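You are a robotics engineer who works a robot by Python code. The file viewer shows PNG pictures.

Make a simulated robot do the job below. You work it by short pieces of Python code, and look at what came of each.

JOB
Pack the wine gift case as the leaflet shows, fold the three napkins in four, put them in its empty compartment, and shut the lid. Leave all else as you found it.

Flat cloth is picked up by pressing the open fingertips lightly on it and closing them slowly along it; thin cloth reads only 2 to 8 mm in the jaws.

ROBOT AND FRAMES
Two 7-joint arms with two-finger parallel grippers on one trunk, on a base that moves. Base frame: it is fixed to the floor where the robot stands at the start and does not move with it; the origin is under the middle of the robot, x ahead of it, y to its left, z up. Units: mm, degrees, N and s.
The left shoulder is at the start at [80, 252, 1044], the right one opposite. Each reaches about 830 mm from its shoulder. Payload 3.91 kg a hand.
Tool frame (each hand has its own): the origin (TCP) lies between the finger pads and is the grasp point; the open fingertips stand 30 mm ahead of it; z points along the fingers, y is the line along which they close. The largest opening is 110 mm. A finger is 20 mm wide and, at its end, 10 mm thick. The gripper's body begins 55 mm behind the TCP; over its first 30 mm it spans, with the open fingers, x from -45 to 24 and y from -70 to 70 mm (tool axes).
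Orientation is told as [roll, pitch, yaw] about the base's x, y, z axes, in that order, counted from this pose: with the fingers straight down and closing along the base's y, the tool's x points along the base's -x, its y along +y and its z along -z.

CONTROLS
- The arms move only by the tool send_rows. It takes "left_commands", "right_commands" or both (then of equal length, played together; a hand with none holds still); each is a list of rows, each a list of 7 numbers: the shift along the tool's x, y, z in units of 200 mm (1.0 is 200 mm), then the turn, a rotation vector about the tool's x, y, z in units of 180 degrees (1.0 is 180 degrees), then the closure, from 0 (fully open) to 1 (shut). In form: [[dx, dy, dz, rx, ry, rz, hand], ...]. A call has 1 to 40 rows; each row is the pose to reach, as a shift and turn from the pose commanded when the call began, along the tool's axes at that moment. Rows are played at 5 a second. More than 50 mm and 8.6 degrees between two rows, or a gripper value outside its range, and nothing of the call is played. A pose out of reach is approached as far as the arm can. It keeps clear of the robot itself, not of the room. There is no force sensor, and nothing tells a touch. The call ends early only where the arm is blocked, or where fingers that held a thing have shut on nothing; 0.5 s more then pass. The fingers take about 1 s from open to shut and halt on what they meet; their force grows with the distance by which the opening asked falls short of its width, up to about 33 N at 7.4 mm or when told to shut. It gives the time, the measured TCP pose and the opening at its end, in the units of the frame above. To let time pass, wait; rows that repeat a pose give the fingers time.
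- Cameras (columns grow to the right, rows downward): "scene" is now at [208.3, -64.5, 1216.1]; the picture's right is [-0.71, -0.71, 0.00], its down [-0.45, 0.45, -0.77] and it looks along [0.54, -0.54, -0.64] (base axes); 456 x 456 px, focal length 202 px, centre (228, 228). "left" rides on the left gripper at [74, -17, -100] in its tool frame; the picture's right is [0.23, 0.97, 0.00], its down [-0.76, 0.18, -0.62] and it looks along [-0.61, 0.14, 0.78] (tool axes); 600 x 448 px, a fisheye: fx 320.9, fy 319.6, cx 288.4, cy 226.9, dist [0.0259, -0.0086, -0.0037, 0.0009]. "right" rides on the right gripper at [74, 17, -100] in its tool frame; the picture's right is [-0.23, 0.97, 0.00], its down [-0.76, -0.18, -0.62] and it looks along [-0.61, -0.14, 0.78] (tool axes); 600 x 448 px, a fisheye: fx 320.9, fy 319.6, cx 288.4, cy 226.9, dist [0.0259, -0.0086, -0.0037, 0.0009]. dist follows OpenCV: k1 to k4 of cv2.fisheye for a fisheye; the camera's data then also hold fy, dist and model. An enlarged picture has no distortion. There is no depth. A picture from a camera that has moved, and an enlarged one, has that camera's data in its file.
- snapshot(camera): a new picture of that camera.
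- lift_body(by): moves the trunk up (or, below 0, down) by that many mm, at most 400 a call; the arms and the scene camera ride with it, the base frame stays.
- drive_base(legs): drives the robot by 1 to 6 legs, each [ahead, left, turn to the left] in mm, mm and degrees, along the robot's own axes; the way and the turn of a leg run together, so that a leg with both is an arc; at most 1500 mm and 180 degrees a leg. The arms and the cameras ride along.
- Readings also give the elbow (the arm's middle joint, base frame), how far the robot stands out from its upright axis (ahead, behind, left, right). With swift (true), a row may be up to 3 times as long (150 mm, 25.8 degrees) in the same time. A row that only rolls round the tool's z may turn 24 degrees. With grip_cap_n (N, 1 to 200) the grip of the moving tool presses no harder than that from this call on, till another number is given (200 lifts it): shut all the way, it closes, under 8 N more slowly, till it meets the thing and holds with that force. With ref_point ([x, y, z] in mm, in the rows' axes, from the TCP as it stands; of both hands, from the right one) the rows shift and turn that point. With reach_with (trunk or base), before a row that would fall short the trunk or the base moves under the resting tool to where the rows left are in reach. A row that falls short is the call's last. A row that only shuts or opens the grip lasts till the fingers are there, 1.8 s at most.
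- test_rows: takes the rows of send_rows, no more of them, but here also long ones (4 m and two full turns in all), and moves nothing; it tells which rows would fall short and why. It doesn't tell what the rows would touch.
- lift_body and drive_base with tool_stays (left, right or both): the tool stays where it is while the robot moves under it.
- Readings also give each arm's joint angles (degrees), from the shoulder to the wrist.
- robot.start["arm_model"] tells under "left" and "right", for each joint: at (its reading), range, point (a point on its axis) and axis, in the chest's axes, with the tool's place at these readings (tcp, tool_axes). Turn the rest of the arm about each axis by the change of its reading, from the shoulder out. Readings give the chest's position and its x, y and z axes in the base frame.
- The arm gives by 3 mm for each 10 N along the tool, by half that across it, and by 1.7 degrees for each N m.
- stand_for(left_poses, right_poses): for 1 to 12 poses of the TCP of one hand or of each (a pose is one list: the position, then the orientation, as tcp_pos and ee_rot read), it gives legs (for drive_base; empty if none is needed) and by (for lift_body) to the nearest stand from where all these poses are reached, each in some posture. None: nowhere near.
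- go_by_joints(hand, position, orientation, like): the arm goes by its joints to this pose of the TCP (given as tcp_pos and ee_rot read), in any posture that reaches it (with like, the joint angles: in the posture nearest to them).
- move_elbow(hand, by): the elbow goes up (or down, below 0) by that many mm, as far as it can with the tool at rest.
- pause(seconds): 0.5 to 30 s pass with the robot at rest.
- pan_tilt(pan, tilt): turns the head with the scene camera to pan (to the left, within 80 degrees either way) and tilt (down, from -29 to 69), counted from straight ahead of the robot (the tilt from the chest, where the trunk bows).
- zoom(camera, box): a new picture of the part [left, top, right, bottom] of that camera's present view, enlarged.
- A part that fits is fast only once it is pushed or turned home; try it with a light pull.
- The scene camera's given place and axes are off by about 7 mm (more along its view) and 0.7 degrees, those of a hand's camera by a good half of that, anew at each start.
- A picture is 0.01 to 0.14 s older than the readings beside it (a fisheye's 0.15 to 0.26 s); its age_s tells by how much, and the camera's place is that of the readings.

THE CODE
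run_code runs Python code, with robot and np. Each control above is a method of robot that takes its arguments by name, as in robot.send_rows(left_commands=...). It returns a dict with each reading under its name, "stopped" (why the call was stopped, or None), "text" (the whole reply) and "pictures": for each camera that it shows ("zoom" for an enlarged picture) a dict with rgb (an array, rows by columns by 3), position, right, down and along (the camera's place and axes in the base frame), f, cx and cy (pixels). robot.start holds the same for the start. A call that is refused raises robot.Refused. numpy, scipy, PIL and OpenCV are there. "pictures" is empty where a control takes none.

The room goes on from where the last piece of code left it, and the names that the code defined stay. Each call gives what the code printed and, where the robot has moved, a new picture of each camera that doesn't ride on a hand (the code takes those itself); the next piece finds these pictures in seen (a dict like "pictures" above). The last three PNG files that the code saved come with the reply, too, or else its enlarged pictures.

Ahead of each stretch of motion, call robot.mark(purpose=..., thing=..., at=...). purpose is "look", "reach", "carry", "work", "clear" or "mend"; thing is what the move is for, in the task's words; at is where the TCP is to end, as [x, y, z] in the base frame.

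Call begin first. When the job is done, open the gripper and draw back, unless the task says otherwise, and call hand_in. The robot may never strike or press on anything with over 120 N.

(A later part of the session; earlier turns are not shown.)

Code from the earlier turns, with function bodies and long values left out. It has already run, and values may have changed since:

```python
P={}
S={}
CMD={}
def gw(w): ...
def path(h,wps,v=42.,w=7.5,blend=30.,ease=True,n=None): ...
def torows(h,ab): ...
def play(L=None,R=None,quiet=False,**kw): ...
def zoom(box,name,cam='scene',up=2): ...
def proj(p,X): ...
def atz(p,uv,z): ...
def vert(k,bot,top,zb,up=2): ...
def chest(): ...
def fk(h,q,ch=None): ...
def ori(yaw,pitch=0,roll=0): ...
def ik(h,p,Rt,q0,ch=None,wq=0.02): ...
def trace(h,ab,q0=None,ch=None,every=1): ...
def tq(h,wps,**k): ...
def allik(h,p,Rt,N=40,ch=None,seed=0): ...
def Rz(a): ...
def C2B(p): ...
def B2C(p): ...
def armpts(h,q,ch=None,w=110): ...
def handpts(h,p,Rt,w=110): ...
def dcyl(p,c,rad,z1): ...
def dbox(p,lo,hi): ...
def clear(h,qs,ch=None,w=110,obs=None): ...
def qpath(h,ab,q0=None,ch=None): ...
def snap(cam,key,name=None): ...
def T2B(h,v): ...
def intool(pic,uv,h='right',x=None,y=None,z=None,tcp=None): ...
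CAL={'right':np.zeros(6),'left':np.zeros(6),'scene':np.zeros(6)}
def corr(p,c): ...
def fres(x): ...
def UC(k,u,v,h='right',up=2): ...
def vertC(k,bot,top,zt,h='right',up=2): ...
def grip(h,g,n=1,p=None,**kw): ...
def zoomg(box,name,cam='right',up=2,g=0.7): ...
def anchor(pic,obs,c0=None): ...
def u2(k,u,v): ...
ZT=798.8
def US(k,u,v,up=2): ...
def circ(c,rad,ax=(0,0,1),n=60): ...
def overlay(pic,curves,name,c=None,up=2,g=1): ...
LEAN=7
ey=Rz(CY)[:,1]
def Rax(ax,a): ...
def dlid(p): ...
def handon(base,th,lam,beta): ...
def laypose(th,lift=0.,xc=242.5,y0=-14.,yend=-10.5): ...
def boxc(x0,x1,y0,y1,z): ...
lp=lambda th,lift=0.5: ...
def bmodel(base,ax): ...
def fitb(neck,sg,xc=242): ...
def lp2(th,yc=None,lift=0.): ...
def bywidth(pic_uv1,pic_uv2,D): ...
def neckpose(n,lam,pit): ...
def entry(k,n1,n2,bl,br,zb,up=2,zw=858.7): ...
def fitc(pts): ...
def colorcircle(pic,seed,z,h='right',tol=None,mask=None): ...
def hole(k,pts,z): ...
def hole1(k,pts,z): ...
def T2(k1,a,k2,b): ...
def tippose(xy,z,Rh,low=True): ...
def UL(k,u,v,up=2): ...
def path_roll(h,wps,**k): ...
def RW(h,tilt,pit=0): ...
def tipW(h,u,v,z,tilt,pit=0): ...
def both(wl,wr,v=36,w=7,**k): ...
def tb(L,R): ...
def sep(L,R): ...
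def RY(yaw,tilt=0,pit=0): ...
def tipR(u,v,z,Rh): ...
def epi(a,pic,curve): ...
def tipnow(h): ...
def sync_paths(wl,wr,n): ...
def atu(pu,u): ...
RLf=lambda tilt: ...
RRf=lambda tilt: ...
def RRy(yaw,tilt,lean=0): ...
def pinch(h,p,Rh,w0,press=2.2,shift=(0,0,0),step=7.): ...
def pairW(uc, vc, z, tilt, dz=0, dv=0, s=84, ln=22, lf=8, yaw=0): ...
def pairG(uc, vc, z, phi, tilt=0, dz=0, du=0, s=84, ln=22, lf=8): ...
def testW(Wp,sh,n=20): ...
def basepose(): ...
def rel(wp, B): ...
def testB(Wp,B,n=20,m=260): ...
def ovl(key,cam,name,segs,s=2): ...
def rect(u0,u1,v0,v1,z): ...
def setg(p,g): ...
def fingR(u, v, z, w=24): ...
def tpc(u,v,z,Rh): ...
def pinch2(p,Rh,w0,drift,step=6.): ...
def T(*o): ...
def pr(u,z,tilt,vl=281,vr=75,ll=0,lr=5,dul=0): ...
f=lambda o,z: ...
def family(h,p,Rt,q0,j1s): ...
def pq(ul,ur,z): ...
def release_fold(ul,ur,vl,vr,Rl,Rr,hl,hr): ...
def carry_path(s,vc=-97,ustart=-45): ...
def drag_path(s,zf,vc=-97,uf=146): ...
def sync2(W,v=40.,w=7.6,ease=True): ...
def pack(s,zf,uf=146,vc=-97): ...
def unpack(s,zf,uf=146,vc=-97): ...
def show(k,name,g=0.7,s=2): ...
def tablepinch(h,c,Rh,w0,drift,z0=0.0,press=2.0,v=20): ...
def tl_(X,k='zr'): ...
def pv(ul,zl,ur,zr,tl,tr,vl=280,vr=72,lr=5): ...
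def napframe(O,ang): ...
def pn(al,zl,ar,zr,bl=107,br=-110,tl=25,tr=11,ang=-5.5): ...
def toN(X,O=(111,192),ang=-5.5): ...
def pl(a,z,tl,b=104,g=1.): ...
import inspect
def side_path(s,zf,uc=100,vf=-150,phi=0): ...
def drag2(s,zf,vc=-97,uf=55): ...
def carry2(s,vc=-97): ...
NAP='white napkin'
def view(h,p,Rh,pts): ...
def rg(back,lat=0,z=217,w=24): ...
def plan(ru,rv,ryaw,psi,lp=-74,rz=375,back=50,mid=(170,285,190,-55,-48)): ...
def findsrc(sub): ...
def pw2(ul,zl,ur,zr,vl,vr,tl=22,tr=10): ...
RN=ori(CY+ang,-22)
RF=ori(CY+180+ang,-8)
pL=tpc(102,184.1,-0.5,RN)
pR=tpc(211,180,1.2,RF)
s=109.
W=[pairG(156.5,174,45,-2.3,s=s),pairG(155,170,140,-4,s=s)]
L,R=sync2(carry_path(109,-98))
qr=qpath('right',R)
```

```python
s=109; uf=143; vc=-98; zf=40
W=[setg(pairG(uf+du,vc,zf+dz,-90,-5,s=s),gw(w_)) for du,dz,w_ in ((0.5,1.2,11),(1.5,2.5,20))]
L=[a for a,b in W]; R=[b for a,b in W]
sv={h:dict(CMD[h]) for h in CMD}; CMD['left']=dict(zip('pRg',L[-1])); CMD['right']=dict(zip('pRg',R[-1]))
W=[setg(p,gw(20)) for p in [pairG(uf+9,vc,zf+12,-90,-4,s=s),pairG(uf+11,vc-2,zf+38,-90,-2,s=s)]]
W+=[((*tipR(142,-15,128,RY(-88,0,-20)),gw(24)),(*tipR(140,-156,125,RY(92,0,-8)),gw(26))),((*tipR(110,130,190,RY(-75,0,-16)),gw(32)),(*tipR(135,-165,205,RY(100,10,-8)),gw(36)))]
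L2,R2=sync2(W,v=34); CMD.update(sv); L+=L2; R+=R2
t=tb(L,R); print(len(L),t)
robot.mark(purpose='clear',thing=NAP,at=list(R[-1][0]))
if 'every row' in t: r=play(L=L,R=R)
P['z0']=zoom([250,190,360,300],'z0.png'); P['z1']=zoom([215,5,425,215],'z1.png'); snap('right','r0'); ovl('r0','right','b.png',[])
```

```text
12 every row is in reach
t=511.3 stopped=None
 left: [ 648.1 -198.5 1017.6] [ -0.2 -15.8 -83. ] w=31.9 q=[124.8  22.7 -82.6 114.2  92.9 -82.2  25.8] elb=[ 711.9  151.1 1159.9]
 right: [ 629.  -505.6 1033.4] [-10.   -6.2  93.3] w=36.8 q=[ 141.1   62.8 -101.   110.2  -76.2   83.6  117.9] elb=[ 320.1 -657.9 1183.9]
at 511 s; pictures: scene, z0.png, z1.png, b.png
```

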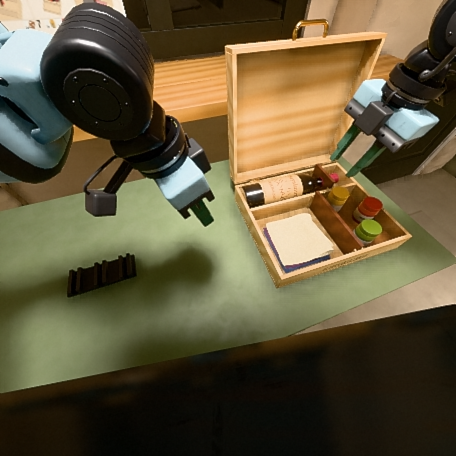

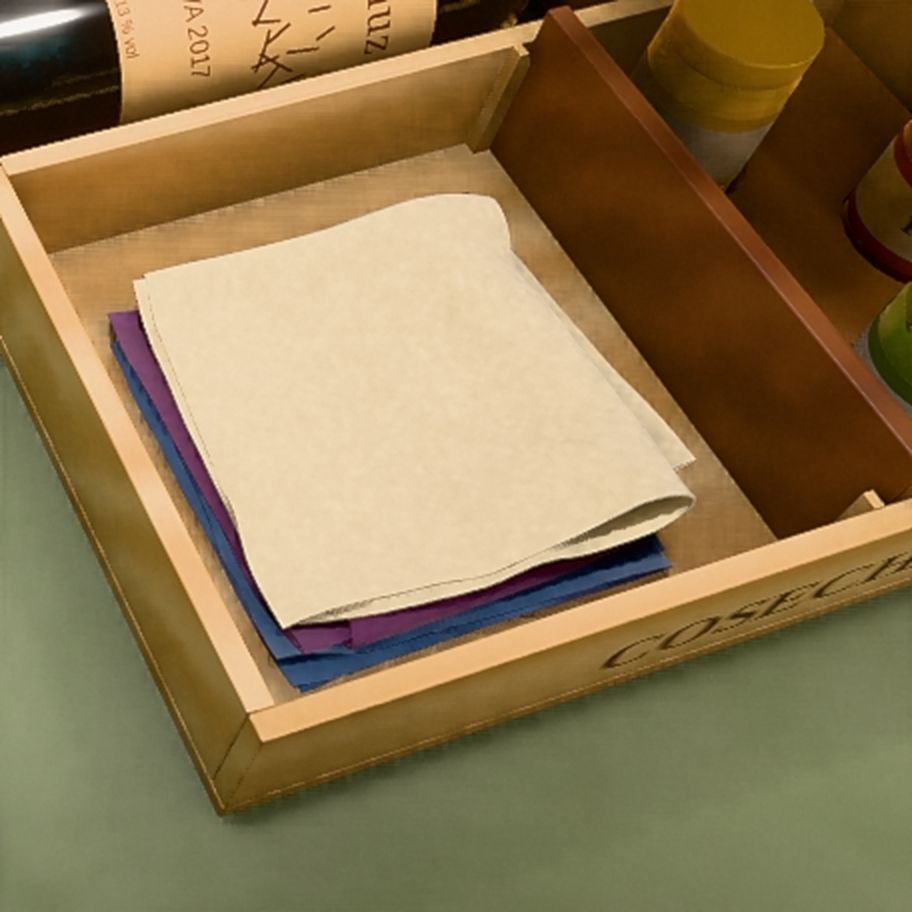

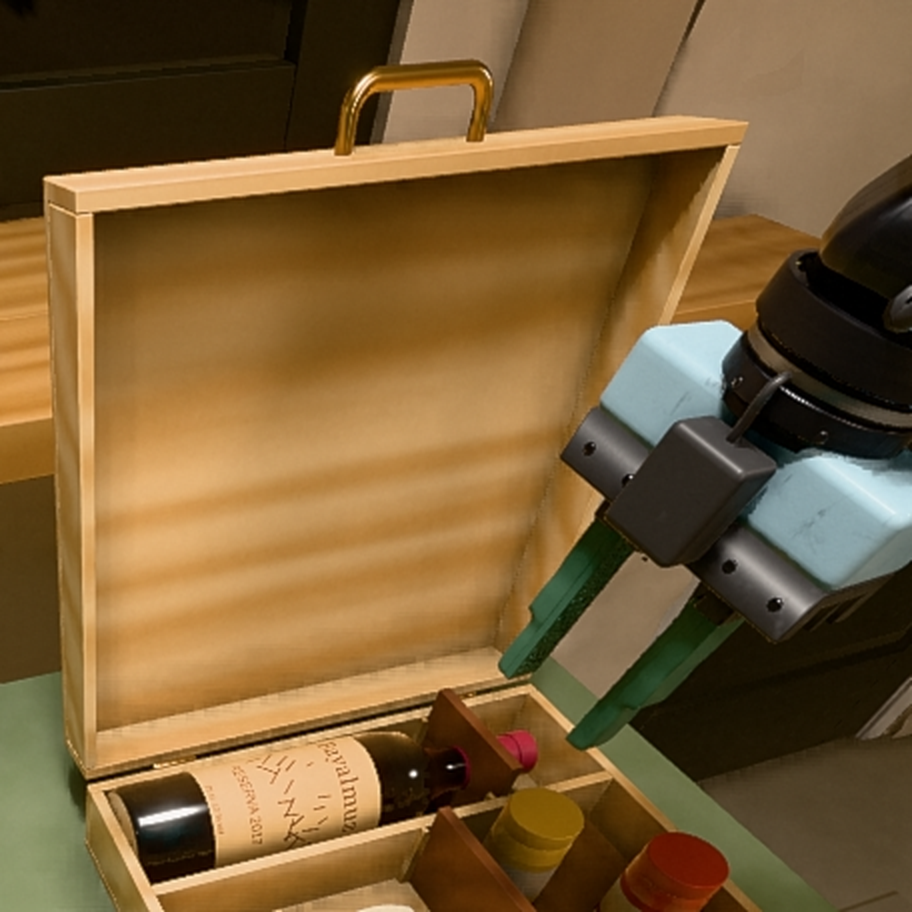

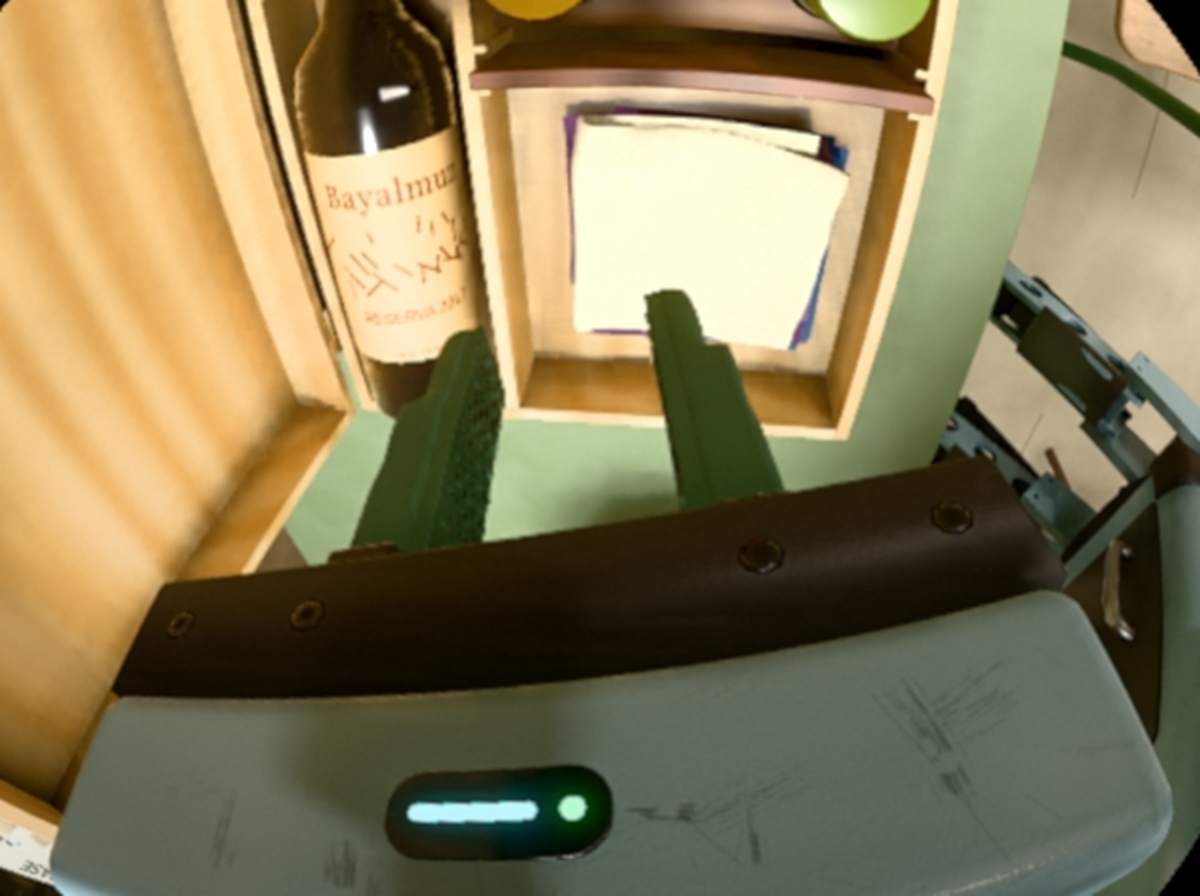

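```python
P['h1']=zoom([285,10,340,50],'h1.png'); P['h2']=zoom([225,150,420,290],'h2.png'); snap('left','l0'); ovl('l0','left','a.png',[]); print(LEAN)
print([ (k_,P[k_]['position']) for k_ in P if 'tcp' not in P[k_]][:40])
```

```text
7
[('s0', array([ 430.1, -147.8, 1274.1])), ('z0', array([ 430. , -147.8, 1274.6])), ('s1', array([ 243.1,   -0.1, 1241.1])), ('z1', array([ 430. , -147.8, 1274.6])), ('z2', array([ 429.9, -147.7, 1275. ])), ('z3', array([ 243.1,   -0.1, 1241.1])), ('s2', array([ 242.7,   -0. , 1242.7])), ('z4', array([ 242.7,   -0. , 1242.7])), ('z5', array([ 242.7,   -0. , 1242.7])), ('l1', array([ 242.7,   -0. , 1242.7])), ('l2', array([ 242.7,   -0. , 1242.7])), ('l3', array([ 242.7,   -0. , 1242.7])), ('r1', array([ 242.7,   -0. , 1242.7])), ('r2', array([ 242.7,   -0. , 1242.7])), ('r3', array([ 242.7,   -0. , 1242.7])), ('L0', [385.7, -75.3, 1071.2]), ('R0', [273.7, -461.4, 1150.3]), ('L1', array([ 327.8,  363. , 1120.1])), ('r4', array([ 242.7,   -0. , 1242.7])), ('r5', array([ 242.7,   -0. , 1242.7])), ('t1', array([ 242.7,   -0. , 1242.7])), ('t2', array([ 327.8,  363. , 1120.1])), ('n1', array([ 242.7,   -0. , 1242.7])), ('n2', array([ 242.7,   -0. , 1242.7])), ('s3', array([ 212.9,  -32.6, 1195.6])), ('c1', array([ 212.9,  -32.6, 1195.6])), ('c2', array([ 212.9,  -32.6, 1195.6])), ('c3', array([ 212.9,  -32.6, 1195.6])), ('r6', array([ 212.9,  -32.6, 1195.6])), ('r7', array([ 212.9,  -32.6, 1195.6])), ('s4', array([ 370.6,  -32.2, 1275.3])), ('d1', array([ 370.6,  -32.2, 1275.3])), ('d2', array([ 370.6,  -32.2, 1275.3])), ('d3', array([ 370.6,  -32.2, 1275.3])), ('h1', array([ 430. , -147.8, 1274.6])), ('h2', array([ 430. , -147.8, 1274.6])), ('h3', array([588.9, 130.8, 983.5])), ('h4', array([642.3, 117.9, 944.5])), ('h5', array([654.1, 115.8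, 921.4])), ('h6', array([654. , 115.7, 922.7]))]
at 511 s; pictures: h1.png, h2.png, a.png
```

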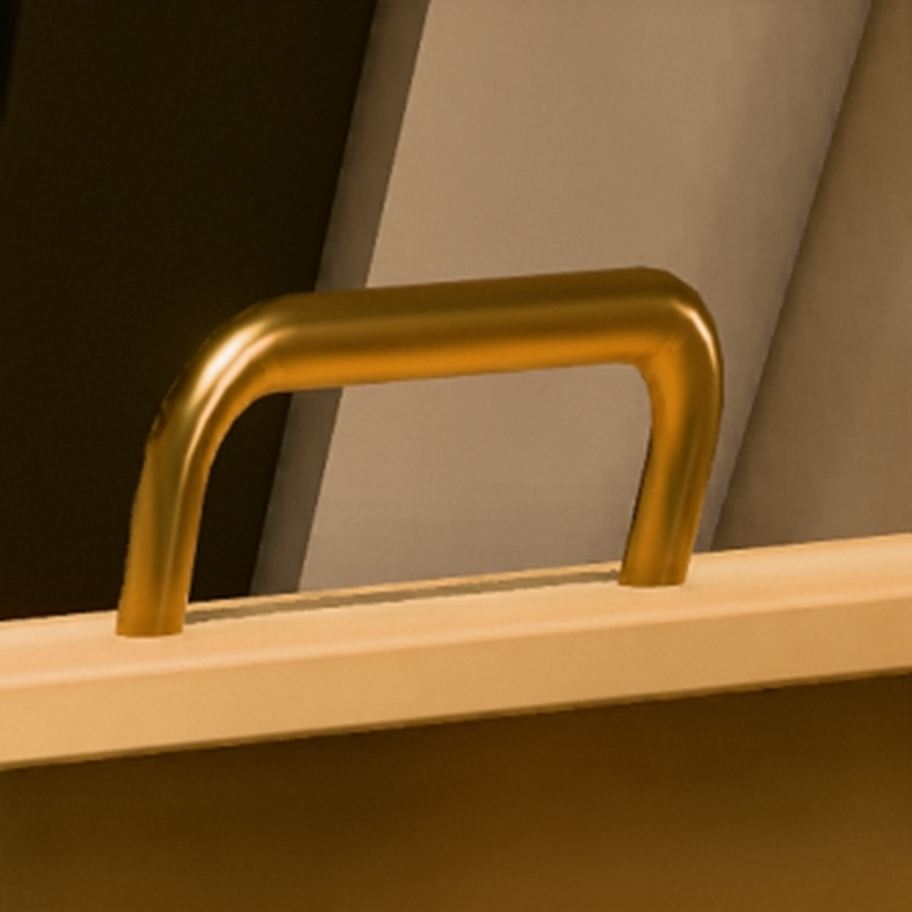

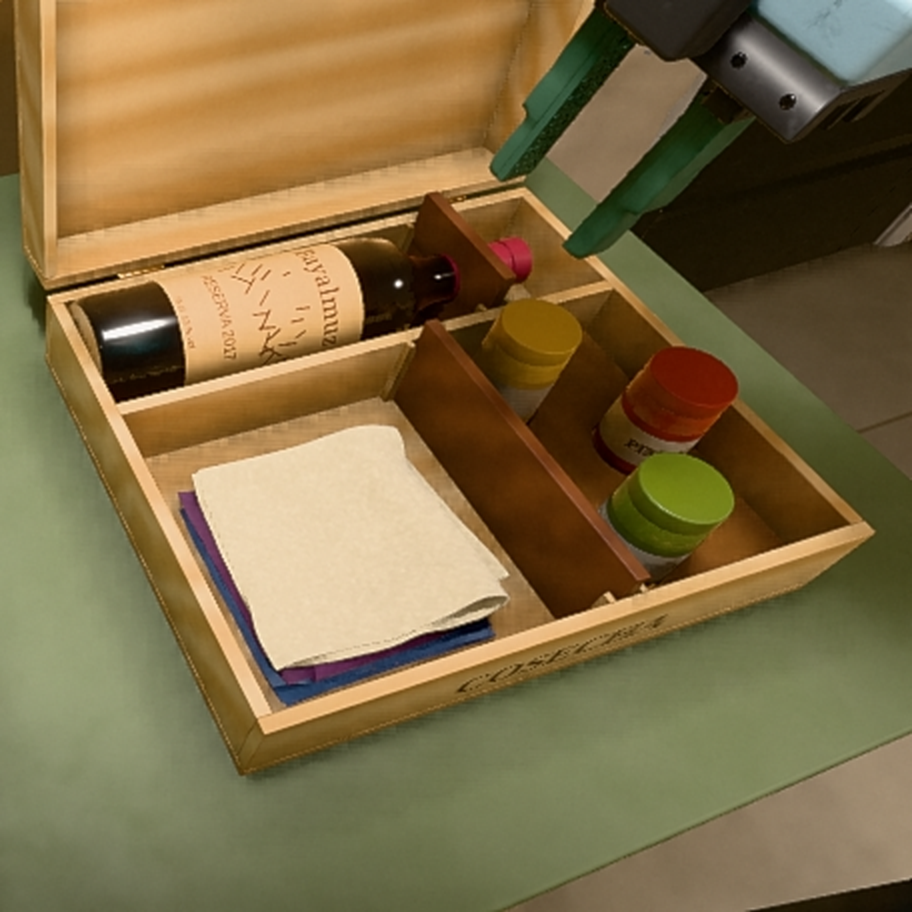

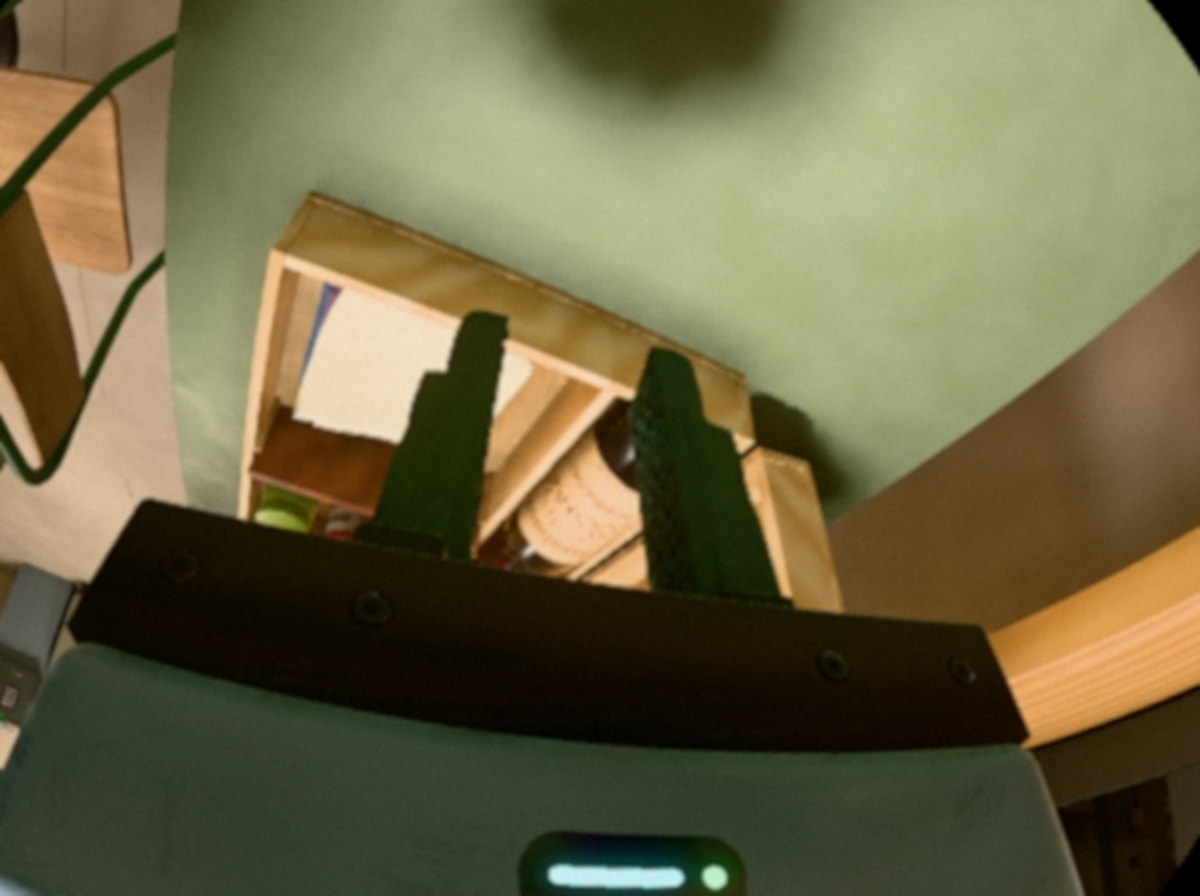

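```python
def rayC(o):
    X1=atz(*o,ZT+0.); c0=B2C(np.array(o[0]['position'],float)); d_=B2C(X1)-c0; return c0,d_/np.linalg.norm(d_)
def atv(o,v): c0,d_=rayC(o); return (c0+d_*(v-c0[1])/d_[1]).round(1)
def atu(o,u): c0,d_=rayC(o); return (c0+d_*(u-c0[0])/d_[0]).round(1)
print('base back corners',f(US('z1',87,787),60),f(US('z1',531,688),60),'front',f(US('h2',262,733),60),f(US('h2',874,533),60))
print('hinges',f(US('h2',140,272),61.5),f(US('h2',470,197),61.5))
print('lid top right',atv(US('z1',748,123),-347),'back',atv(US('z1',680,116),-347),'left',atv(US('z1',75,192),0),atv(US('z1',44,178),0))
for u in (345,350,355,360,365):
    a=atu(US('h1',149,632),u); b=atu(US('h1',652,582),u); m=atu(US('h1',480,328),u+4); print(u,a,b,(a+b)/2,m)
for k_ in ('s1','s2','s3','s4'):
    print(k_,proj(corr(P[k_],CAL['scene']),C2B([358,-173.5,390])[None]))
```

```text
base back corners [293.8   1.   60. ] [ 289.5 -342.5   60. ] front [ 0.9  2.6 60. ] [  -1.8 -343.6   60. ]
hinges [296.  -61.9  61.5] [ 294.6 -301.8   61.5]
lid top right [ 335.8 -347.   355. ] back [ 378.8 -347.   349.8] left [336.9   0.  354.6] [379.2   0.  349.9]
345 [ 345.  -129.7  356.1] [ 345.  -198.1  356.1] [ 345.  -163.9  356.1] [ 349.  -167.6  378.9]
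350 [ 350.  -132.8  354.9] [ 350.  -202.   354.9] [ 350.  -167.4  354.9] [ 354.  -171.2  377.9]
355 [ 355.  -136.   353.7] [ 355.  -205.8  353.6] [ 355.  -170.9  353.6] [ 359.  -174.7  376.9]
360 [ 360.  -139.1  352.4] [ 360.  -209.7  352.4] [ 360.  -174.4  352.4] [ 364.  -178.2  376. ]
365 [ 365.  -142.2  351.2] [ 365.  -213.6  351.2] [ 365.  -177.9  351.2] [ 369.  -181.7  375. ]
s1 [[421.1 153.4]]
s2 [[420.8 154. ]]
s3 [[312.4 -58.3]]
s4 [[347.1   4.9]]
at 511 s; pictures: none, as the robot has not moved
```

```python
HG=np.array([295.5,61.]); BAR=np.array([361.,376.5]); A0=97.7
def barat(al,bar=None):
    d_=(BAR if bar is None else bar)-HG; a_=np.radians(A0-al); return HG+np.array([d_[0]*np.cos(a_)-d_[1]*np.sin(a_),d_[0]*np.sin(a_)+d_[1]*np.cos(a_)])
def lidpose(al,t0=15,t1=58,l0=12,l1=28,gz=21,g=1.,back=0,yaw=90,vb=-173):
    x=(A0-al)/A0; Rh=RY(yaw,t0+(t1-t0)*x,-(l0+(l1-l0)*x)*(1 if yaw==90 else -1)); b=barat(al)
    return C2B([b[0],vb,b[1]])-Rh[:,2]*(gz+back),Rh,g
print(barat(0))
def trial(**kw):
    R=path('right',[(*tipR(225,-172,370,RY(92,18,-10)),gw(28)),lidpose(A0,back=40,g=gw(28),**kw),lidpose(A0,g=gw(28),**kw)],v=45)+[lidpose(a,**kw) for a in np.linspace(A0,0,17)[1:]]
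    print(kw,len(R),robot.test_rows(right_commands=torows('right',R))['text'][:400]); qs=qpath('right',R)
    for q in qs[-17::4]: print('  ',np.round(q),B2C(fk('right',q)[2][3]).round(),B2C(fk('right',q)[2][5]).round())
trial(); trial(l1=40,t1=52)
print(S['trunk travel left (down, up)'],S['stands out']); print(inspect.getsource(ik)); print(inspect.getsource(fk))
```

```text
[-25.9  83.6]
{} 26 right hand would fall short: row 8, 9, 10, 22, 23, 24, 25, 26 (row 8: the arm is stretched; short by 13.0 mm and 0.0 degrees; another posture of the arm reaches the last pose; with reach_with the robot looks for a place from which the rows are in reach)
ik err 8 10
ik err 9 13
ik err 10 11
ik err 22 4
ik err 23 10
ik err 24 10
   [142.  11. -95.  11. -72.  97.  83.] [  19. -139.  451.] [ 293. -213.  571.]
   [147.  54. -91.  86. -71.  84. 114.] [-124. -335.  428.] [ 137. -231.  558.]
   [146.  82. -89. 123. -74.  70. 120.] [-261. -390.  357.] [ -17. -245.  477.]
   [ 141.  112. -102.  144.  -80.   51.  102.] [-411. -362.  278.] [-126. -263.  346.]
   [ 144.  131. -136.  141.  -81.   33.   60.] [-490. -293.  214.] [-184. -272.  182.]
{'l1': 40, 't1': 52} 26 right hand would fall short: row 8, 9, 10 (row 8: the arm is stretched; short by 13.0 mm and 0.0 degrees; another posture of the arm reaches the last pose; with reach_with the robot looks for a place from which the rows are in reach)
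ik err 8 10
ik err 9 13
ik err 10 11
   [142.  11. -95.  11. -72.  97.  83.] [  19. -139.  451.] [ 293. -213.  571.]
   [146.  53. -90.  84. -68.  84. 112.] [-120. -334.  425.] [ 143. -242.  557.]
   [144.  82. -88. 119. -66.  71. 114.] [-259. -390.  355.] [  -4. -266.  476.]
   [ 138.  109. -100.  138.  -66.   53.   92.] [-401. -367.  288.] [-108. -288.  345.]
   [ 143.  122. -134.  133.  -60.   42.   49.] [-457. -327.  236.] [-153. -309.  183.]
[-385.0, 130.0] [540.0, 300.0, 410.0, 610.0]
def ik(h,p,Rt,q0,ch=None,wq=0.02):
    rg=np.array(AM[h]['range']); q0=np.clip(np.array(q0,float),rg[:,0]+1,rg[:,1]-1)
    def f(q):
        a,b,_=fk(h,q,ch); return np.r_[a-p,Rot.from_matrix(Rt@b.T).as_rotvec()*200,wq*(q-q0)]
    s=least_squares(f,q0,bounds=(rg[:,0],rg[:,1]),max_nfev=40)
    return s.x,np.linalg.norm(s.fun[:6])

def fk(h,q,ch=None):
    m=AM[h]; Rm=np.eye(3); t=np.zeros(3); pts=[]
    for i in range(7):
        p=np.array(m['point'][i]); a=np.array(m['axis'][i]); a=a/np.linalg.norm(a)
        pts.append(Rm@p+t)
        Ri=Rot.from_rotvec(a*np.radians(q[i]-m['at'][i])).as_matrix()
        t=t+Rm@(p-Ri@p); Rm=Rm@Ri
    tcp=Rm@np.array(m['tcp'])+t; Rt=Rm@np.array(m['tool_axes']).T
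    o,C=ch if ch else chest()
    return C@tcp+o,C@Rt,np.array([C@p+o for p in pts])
at 511 s; pictures: scene
```

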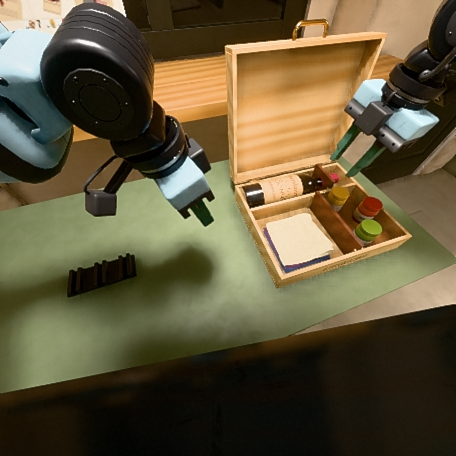

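```python
o_,C_=chest()
for dz in (80,120):
  for kw in (dict(t0=18,t1=55,l0=8,l1=34),dict(t0=22,t1=58,l0=6,l1=30)):
    R=path('right',[(*tipR(225,-172,370,RY(92,18,-10)),gw(28)),lidpose(A0,back=40,g=gw(28),**kw),lidpose(A0,g=gw(28),**kw)],v=45)+[lidpose(a,**kw) for a in np.linspace(A0,0,17)[1:]]
    ch=(o_+[0,0,dz],C_); qs=qpath('right',R,ch=ch); print(dz,kw)
    for q in qs[-17::4]: print('  ',np.round(q),B2C(fk('right',q,ch)[2][3]).round(),B2C(fk('right',q,ch)[2][5]).round())
    print('  j4 max',np.round(qs)[:,3].max())
```

```text
80 {'t0': 18, 't1': 55, 'l0': 8, 'l1': 34}
   [137.  26. -97.  43. -74.  84.  98.] [  -2. -219.  499.] [ 296. -202.  575.]
   [142.  59. -95.  97. -77.  73. 117.] [-139. -352.  477.] [ 131. -226.  557.]
   [139.  87. -96. 129. -81.  59. 117.] [-282. -392.  415.] [ -16. -249.  476.]
   [ 131.  112. -113.  141.  -84.   37.   91.] [-416. -361.  369.] [-122. -270.  345.]
   [ 132.  111. -147.  128.  -34.   17.   11.] [-419. -357.  353.] [-169. -291.  184.]
  j4 max 141.0
80 {'t0': 22, 't1': 58, 'l0': 6, 'l1': 30}
   [138.  30. -98.  52. -77.  79. 103.] [ -15. -239.  500.] [ 282. -195.  571.]
   [143.  61. -96. 101. -81.  70. 120.] [-147. -356.  477.] [ 118. -217.  552.]
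   [140.  88. -98. 132. -87.  58. 121.] [-289. -392.  413.] [ -28. -238.  472.]
   [ 131.  113. -115.  144.  -93.   34.   97.] [-425. -356.  365.] [-133. -260.  341.]
   [ 128.  111. -147.  130.  -14.   10.  -12.] [-420. -358.  359.] [-181. -279.  181.]
  j4 max 144.0
120 {'t0': 18, 't1': 55, 'l0': 8, 'l1': 34}
   [134.  29. -98.  49. -75.  80. 100.] [  -6. -234.  522.] [ 296. -202.  575.]
   [138.  61. -96. 100. -79.  69. 118.] [-143. -357.  502.] [ 131. -226.  557.]
   [134.  88. -99. 130. -86.  54. 117.] [-288. -392.  448.] [ -16. -249.  476.]
   [ 124.  109. -117.  139.  -88.   28.   89.] [-406. -366.  419.] [-122. -270.  345.]
   [ 118.   97. -147.  122.   33.   18.  -55.] [-351. -383.  416.] [-169. -291.  184.]
  j4 max 139.0
120 {'t0': 22, 't1': 58, 'l0': 6, 'l1': 30}
   [135.  32. -99.  57. -78.  75. 105.] [ -17. -251.  523.] [ 282. -195.  571.]
   [139.  62. -98. 104. -85.  66. 121.] [-150. -361.  502.] [ 118. -217.  552.]
   [ 135.   89. -101.  133.  -93.   52.  121.] [-294. -392.  446.] [ -28. -238.  472.]
   [ 124.  110. -119.  142. -101.   25.   98.] [-413. -363.  418.] [-133. -259.  341.]
   [ 115.   96. -147.  124.   57.   19.  -81.] [-349. -384.  417.] [-181. -279.  181.]
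  j4 max 142.0
at 511 s; pictures: none, as the robot has not moved
```

```python
for dz in (40,70):
  for kw in (dict(t0=20,t1=42,l0=8,l1=28),dict(t0=20,t1=48,l0=8,l1=34),dict(t0=20,t1=40,l0=8,l1=18)):
    R=path('right',[(*tipR(225,-172,370,RY(92,18,-10)),gw(28)),lidpose(A0,back=40,g=gw(28),**kw),lidpose(A0,g=gw(28),**kw)],v=45)+[lidpose(a,**kw) for a in np.linspace(A0,0,17)[1:]]
    ch=(o_+[0,0,dz],C_); qs=qpath('right',R,ch=ch); Q=np.round(qs); print(dz,kw,'j4',Q[:,3].min(),Q[:,3].max(),'j6',Q[:,5].min(),'j3',Q[:,2].min(),'end',Q[-1],B2C(fk('right',qs[-1],ch)[2][3]).round())
```

```text
40 {'t0': 20, 't1': 42, 'l0': 8, 'l1': 28} j4 39.0 144.0 j6 30.0 j3 -131.0 end [ 131.  115. -131.  138.  -89.   30.   81.] [-434. -350.  316.]
40 {'t0': 20, 't1': 48, 'l0': 8, 'l1': 34} j4 39.0 142.0 j6 33.0 j3 -139.0 end [ 139.  119. -139.  134.  -72.   33.   58.] [-449. -336.  288.]
ik err 22 8
ik err 23 16
ik err 24 18
ik err 25 14
ik err 26 4
40 {'t0': 20, 't1': 40, 'l0': 8, 'l1': 18} j4 39.0 144.0 j6 53.0 j3 -145.0 end [ 156.  129. -145.  144. -112.   53.   97.] [-455. -304.  221.]
70 {'t0': 20, 't1': 42, 'l0': 8, 'l1': 28} j4 46.0 143.0 j6 22.0 j3 -135.0 end [ 127.  110. -135.  135.  -90.   22.   79.] [-413. -362.  357.]
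70 {'t0': 20, 't1': 48, 'l0': 8, 'l1': 34} j4 46.0 141.0 j6 28.0 j3 -146.0 end [ 141.  117. -146.  130.  -69.   28.   51.] [-438. -342.  316.]
ik err 22 9
ik err 23 14
ik err 24 13
ik err 25 5
70 {'t0': 20, 't1': 40, 'l0': 8, 'l1': 18} j4 46.0 144.0 j6 38.0 j3 -147.0 end [ 145.  119. -147.  142. -121.   38.  105.] [-440. -337.  304.]
at 511 s; pictures: none, as the robot has not moved
```

```python
def lidpose(al,t0=24,t1=48,l0=8,l1=39,gz=21.5,g=1.,back=0,vb=-173):
    x=(A0-al)/A0; xl=min(1,x*1.25); xl=xl*(1.3-0.3*xl); Rh=RY(90,t0+(t1-t0)*x,-(l0+(l1-l0)*xl)); b=barat(al)
    return C2B([b[0],vb,b[1]])-Rh[:,2]*(gz+back),Rh,g
g=gw(26)
R=path('right',[(*tipR(215,-172,360,RY(93,22,-8)),g),(*tipR(295,-175,422,RY(90,24,-8)),g),lidpose(A0,back=34,g=g)],v=42,blend=40)
Rall=R+[lidpose(A0,g=g)]+[lidpose(a) for a in np.linspace(A0,0,17)[1:]]
t=robot.test_rows(right_commands=torows('right',Rall))['text']; qs=qpath('right',Rall); Q=np.round(qs); print(len(R),t); print('j4',Q[:,3],'j6',Q[:,5].min(),Q[-1],B2C(fk('right',qs[-1])[2][3]).round())
clear('right',qs[:len(R)-1],w=26); print([B2C(x[0]+x[1][:,2]*30).round().tolist() for x in R])
```

```text
10 every row is in reach
j4 [108. 104. 100.  94.  88.  78.  66.  53.  44.  38.  39.  56.  69.  80.  89.  98. 105. 113. 119. 124. 129. 132. 135. 136. 136. 136. 134.] j6 39.0 [ 136.  119. -129.  134.  -60.   39.   54.] [-448. -340.  260.]
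{'lid': (16, 'finger', 8), 'case': (156, 'finger', 0), 'table': (216, 'finger', 0)}
[[144.0, -166.0, 223.0], [161.0, -167.0, 255.0], [179.0, -169.0, 290.0], [198.0, -170.0, 326.0], [220.0, -172.0, 359.0], [248.0, -173.0, 385.0], [279.0, -174.0, 407.0], [313.0, -175.0, 414.0], [338.0, -176.0, 405.0], [351.0, -177.0, 400.0]]
at 511 s; pictures: scene
```

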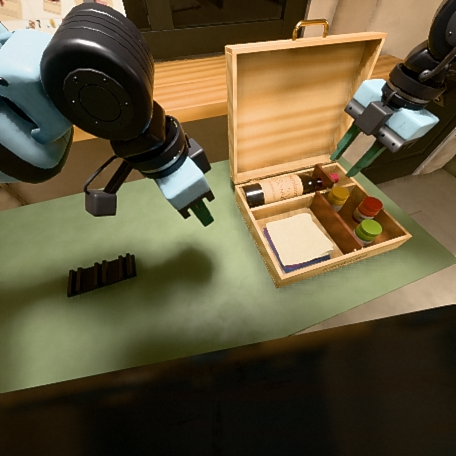

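```python
robot.mark(purpose='reach',thing='lid',at=list(lidpose(A0)[0]))
r=play(R=R)
P['h1']=zoom([275,0,350,60],'h1.png'); P['zr']=zoomg([170,40,390,260],'zr.png',cam='right',g=0.9)
```

```text
t=513.7 stopped=None
 left: [ 648.4 -198.4 1017.4] [ -0.2 -15.8 -83.1] w=31.9 q=[124.8  22.6 -82.6 114.2  92.9 -82.2  25.8] elb=[ 711.9  151.1 1159.9]
 right: [ 834.  -545.6 1225.6] [-23.9  -7.4  85.6] w=24.8 q=[145.7  23.7 -93.3  36.5 -75.   90.5  95. ] elb=[ 480.1 -521.9 1265. ]
at 514 s; pictures: scene, h1.png, zr.png
```

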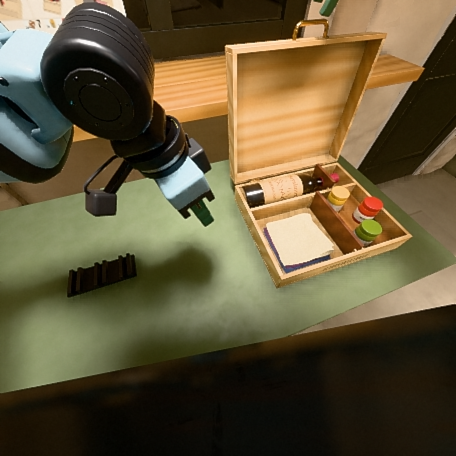

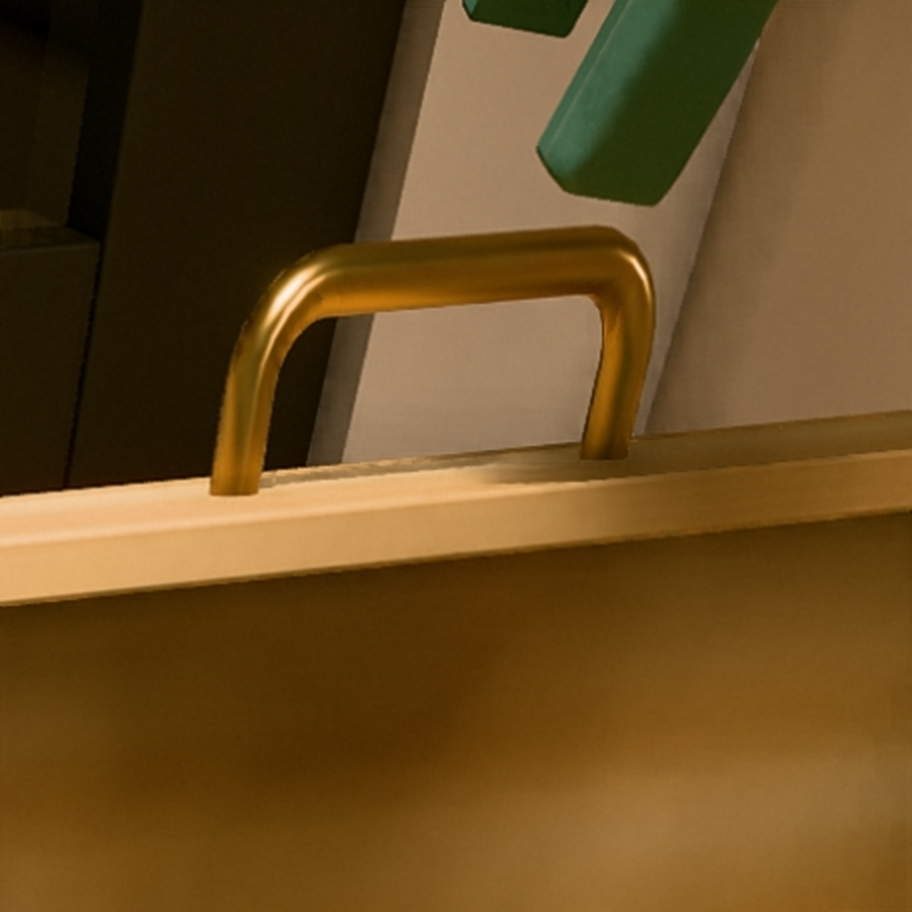

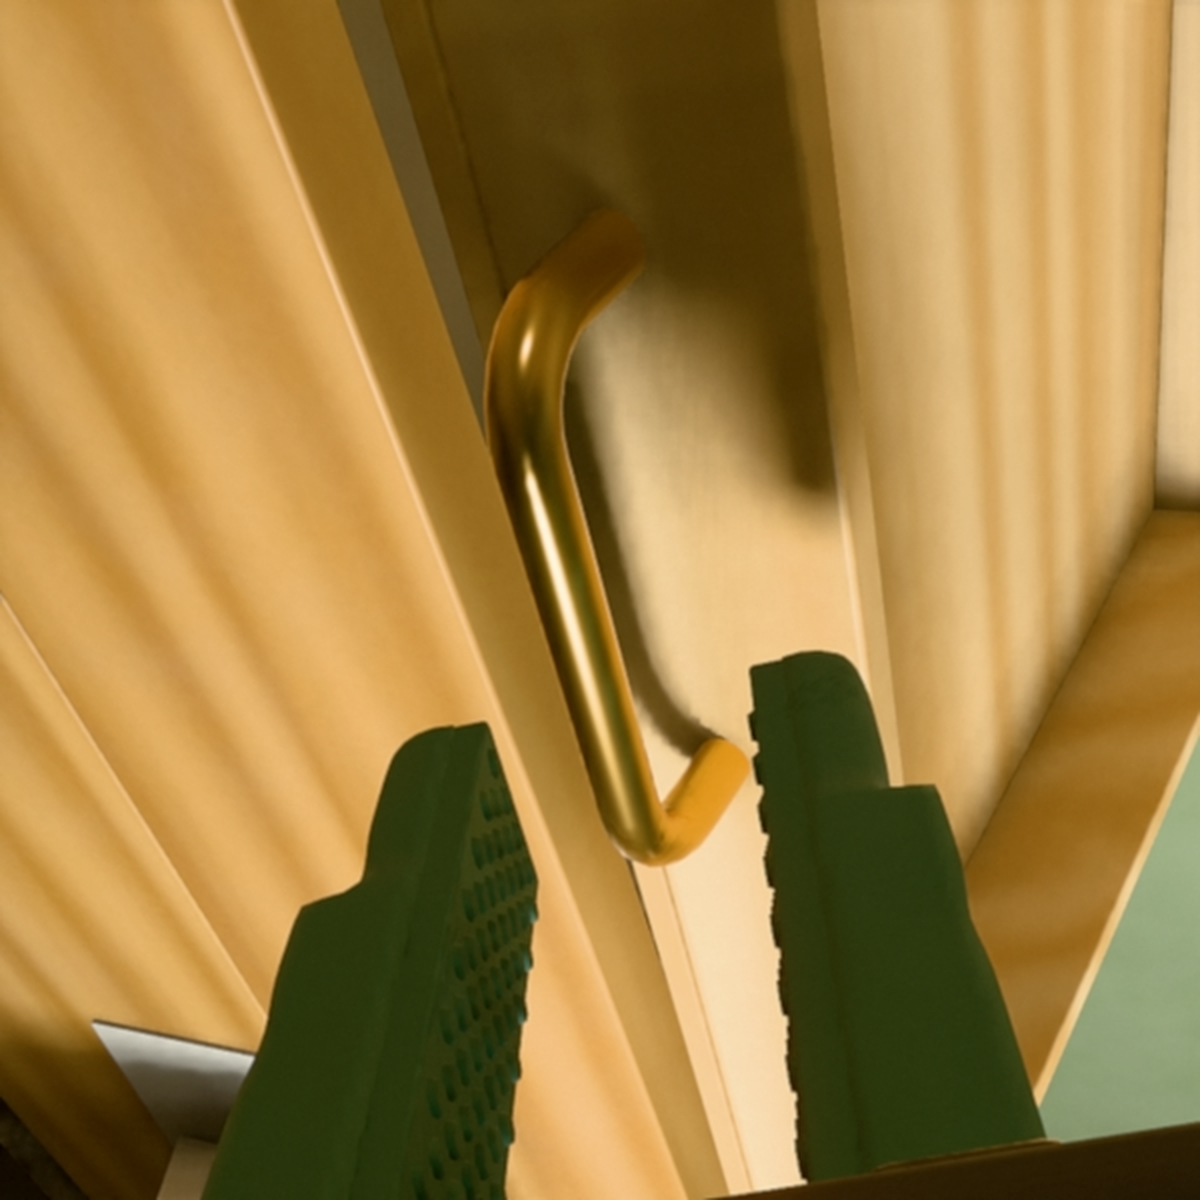

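```python
print('feet',T(UC('zr',612,243),US('h1',604,456)),T(UC('zr',722,765),US('h1',233,492)))
X,e,uv=epi(US('h1',470,270),corr(P['zr'],CAL['right']),[(532,460),(560,570),(595,690),(628,800)]); print(B2C(X).round(1),e,uv,tl_(X))
for px in ((540,490),(580,640),(620,775)): print(f(UC('zr',*px),376.5))
print(f(UC('zr',612,243),353),f(UC('zr',722,765),353))
```

```text
feet (array([ 364.1, -211.3,  352.7]), array([1.9, 1.9])) (array([ 365.2, -140.9,  352.6]), array([1.7, 1.7]))
[ 369.5 -180.8  375. ] 0.14854387336788694 [567.3 595. ] [ 9.3 -6.9 58.9]
[ 368.2 -194.5  376.5]
[ 368.6 -175.8  376.5]
[ 368.5 -156.1  376.5]
[ 365.6 -209.9  353. ] [ 366.5 -139.4  353. ]
at 514 s; pictures: none, as the robot has not moved
```

```python
print('rim',[f(UC('zr',*px),355) for px in ((780,0),(812,300),(843,520),(860,650))])
print('back',[f(UC('zr',*px),349.8) for px in ((383,0),(440,170),(482,305),(634,865),(725,1180))])
snap('right','r0'); ovl('r0','right','b.png',[((295.5,0,61),(295.5,-347,61)),((336,0,355),(336,-347,355)),((379,0,350),(379,-347,350)),((0,0,60),(0,-347,60)),((0,-347,60),(292,-347,60))])
```

```text
rim [array([ 342.5, -230.1,  355. ]), array([ 343.3, -203.4,  355. ]), array([ 343.1, -178.4,  355. ]), array([ 343.1, -160.7,  355. ])]
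back [array([ 387. , -234. ,  349.8]), array([ 386.1, -217.7,  349.8]), array([ 385.7, -203.1,  349.8]), array([ 387.5, -115.1,  349.8]), array([388. , -30.8, 349.8])]
at 514 s; pictures: b.png
```

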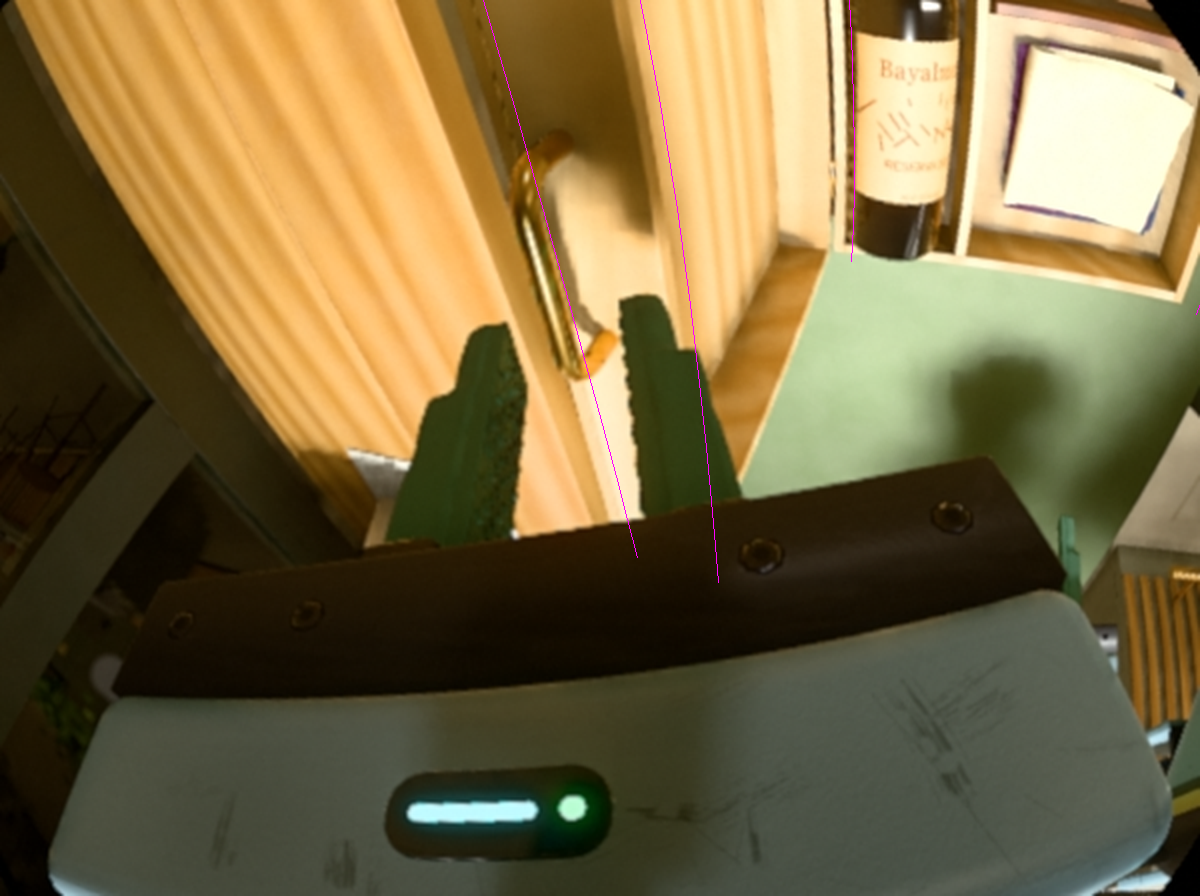

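```python
print(HG,A0,BAR)
print(CMD['right'])
r=robot.snapshot(camera='right')
from PIL import Image
Image.fromarray(r['pictures']['right']['rgb']).save('r.png')
print(r['text'])
```

```text
[295.5  61. ] 97.7 [361.  376.5]
{'p': array([ 833.4, -546.3, 1225.5]), 'R': array([[-0.1, -0.9,  0.4],
       [-1. ,  0.1,  0.1],
       [-0.1, -0.4, -0.9]]), 'g': 0.7636363636363637}
taken
at 514 s; pictures: r.png
```

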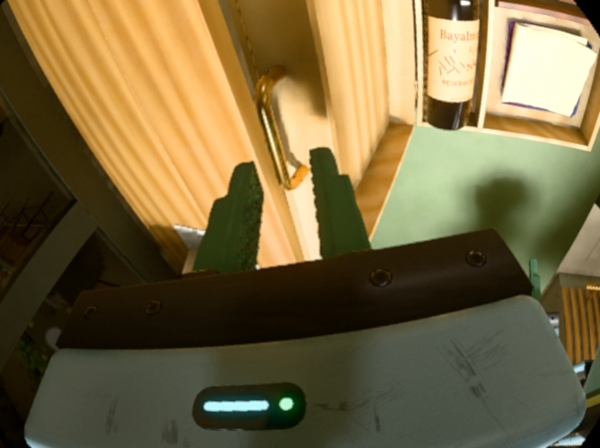

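```python
OFF0=np.array([7.3,-2.0,-0.5])
def lp(al,**k):
    p,Rh,g=lidpose(al,**k); w=np.clip(al/A0,0,1)
    return p+(C2B(OFF0*w)-C2B([0,0,0])),Rh,g
rows=[lp(A0,g=gw(26))]+[lp(a) for a in np.linspace(A0,0,21)[1:]]
print(robot.test_rows(right_commands=torows('right',rows))['text'])
p0,R0_,g0=lp(A0,g=gw(26))
print(R0_.T@(p0-CMD['right']['p']))
```

```text
every row is in reach
[ 2.5 -6.5 37.1]
at 514 s; pictures: scene
```

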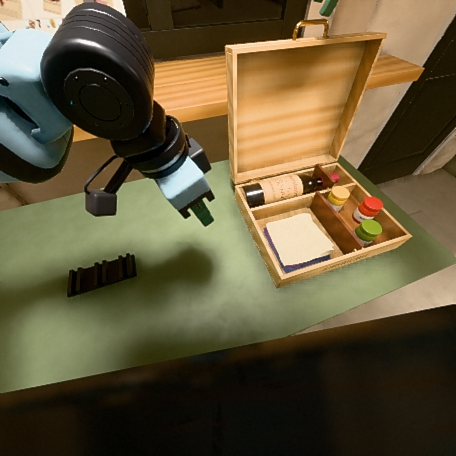

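```python
robot.mark(purpose='reach',thing='lid',at=[float(x) for x in p0])
c=CMD['right']; d=p0-c['p']; dz=R0_[:,2]*(R0_[:,2]@d); dl=d-dz
rows=[(c['p']+dl*a+dz*b,R0_,g0) for a,b in [(0.6,0.2),(1,0.55),(1,0.85),(1,1)]]
r=play(R=rows)
snap('right','lidg','r.png'); zoomg([200,110,380,290],'rz.png')
zoom([270,0,360,70],'sz.png')
```

```text
t=514.9 stopped=None
 left: [ 648.1 -198.6 1017.5] [ -0.2 -15.8 -83.1] w=31.9 q=[124.8  22.7 -82.6 114.2  92.9 -82.2  25.8] elb=[ 711.9  151.1 1159.9]
 right: [ 855.1 -546.3 1194.4] [-24.1  -7.2  85.6] w=24.8 q=[142.3  21.2 -93.5  32.6 -75.6  87.4  93. ] elb=[ 494.8 -511.8 1249.2]
at 515 s; pictures: scene, r.png, rz.png, sz.png
```

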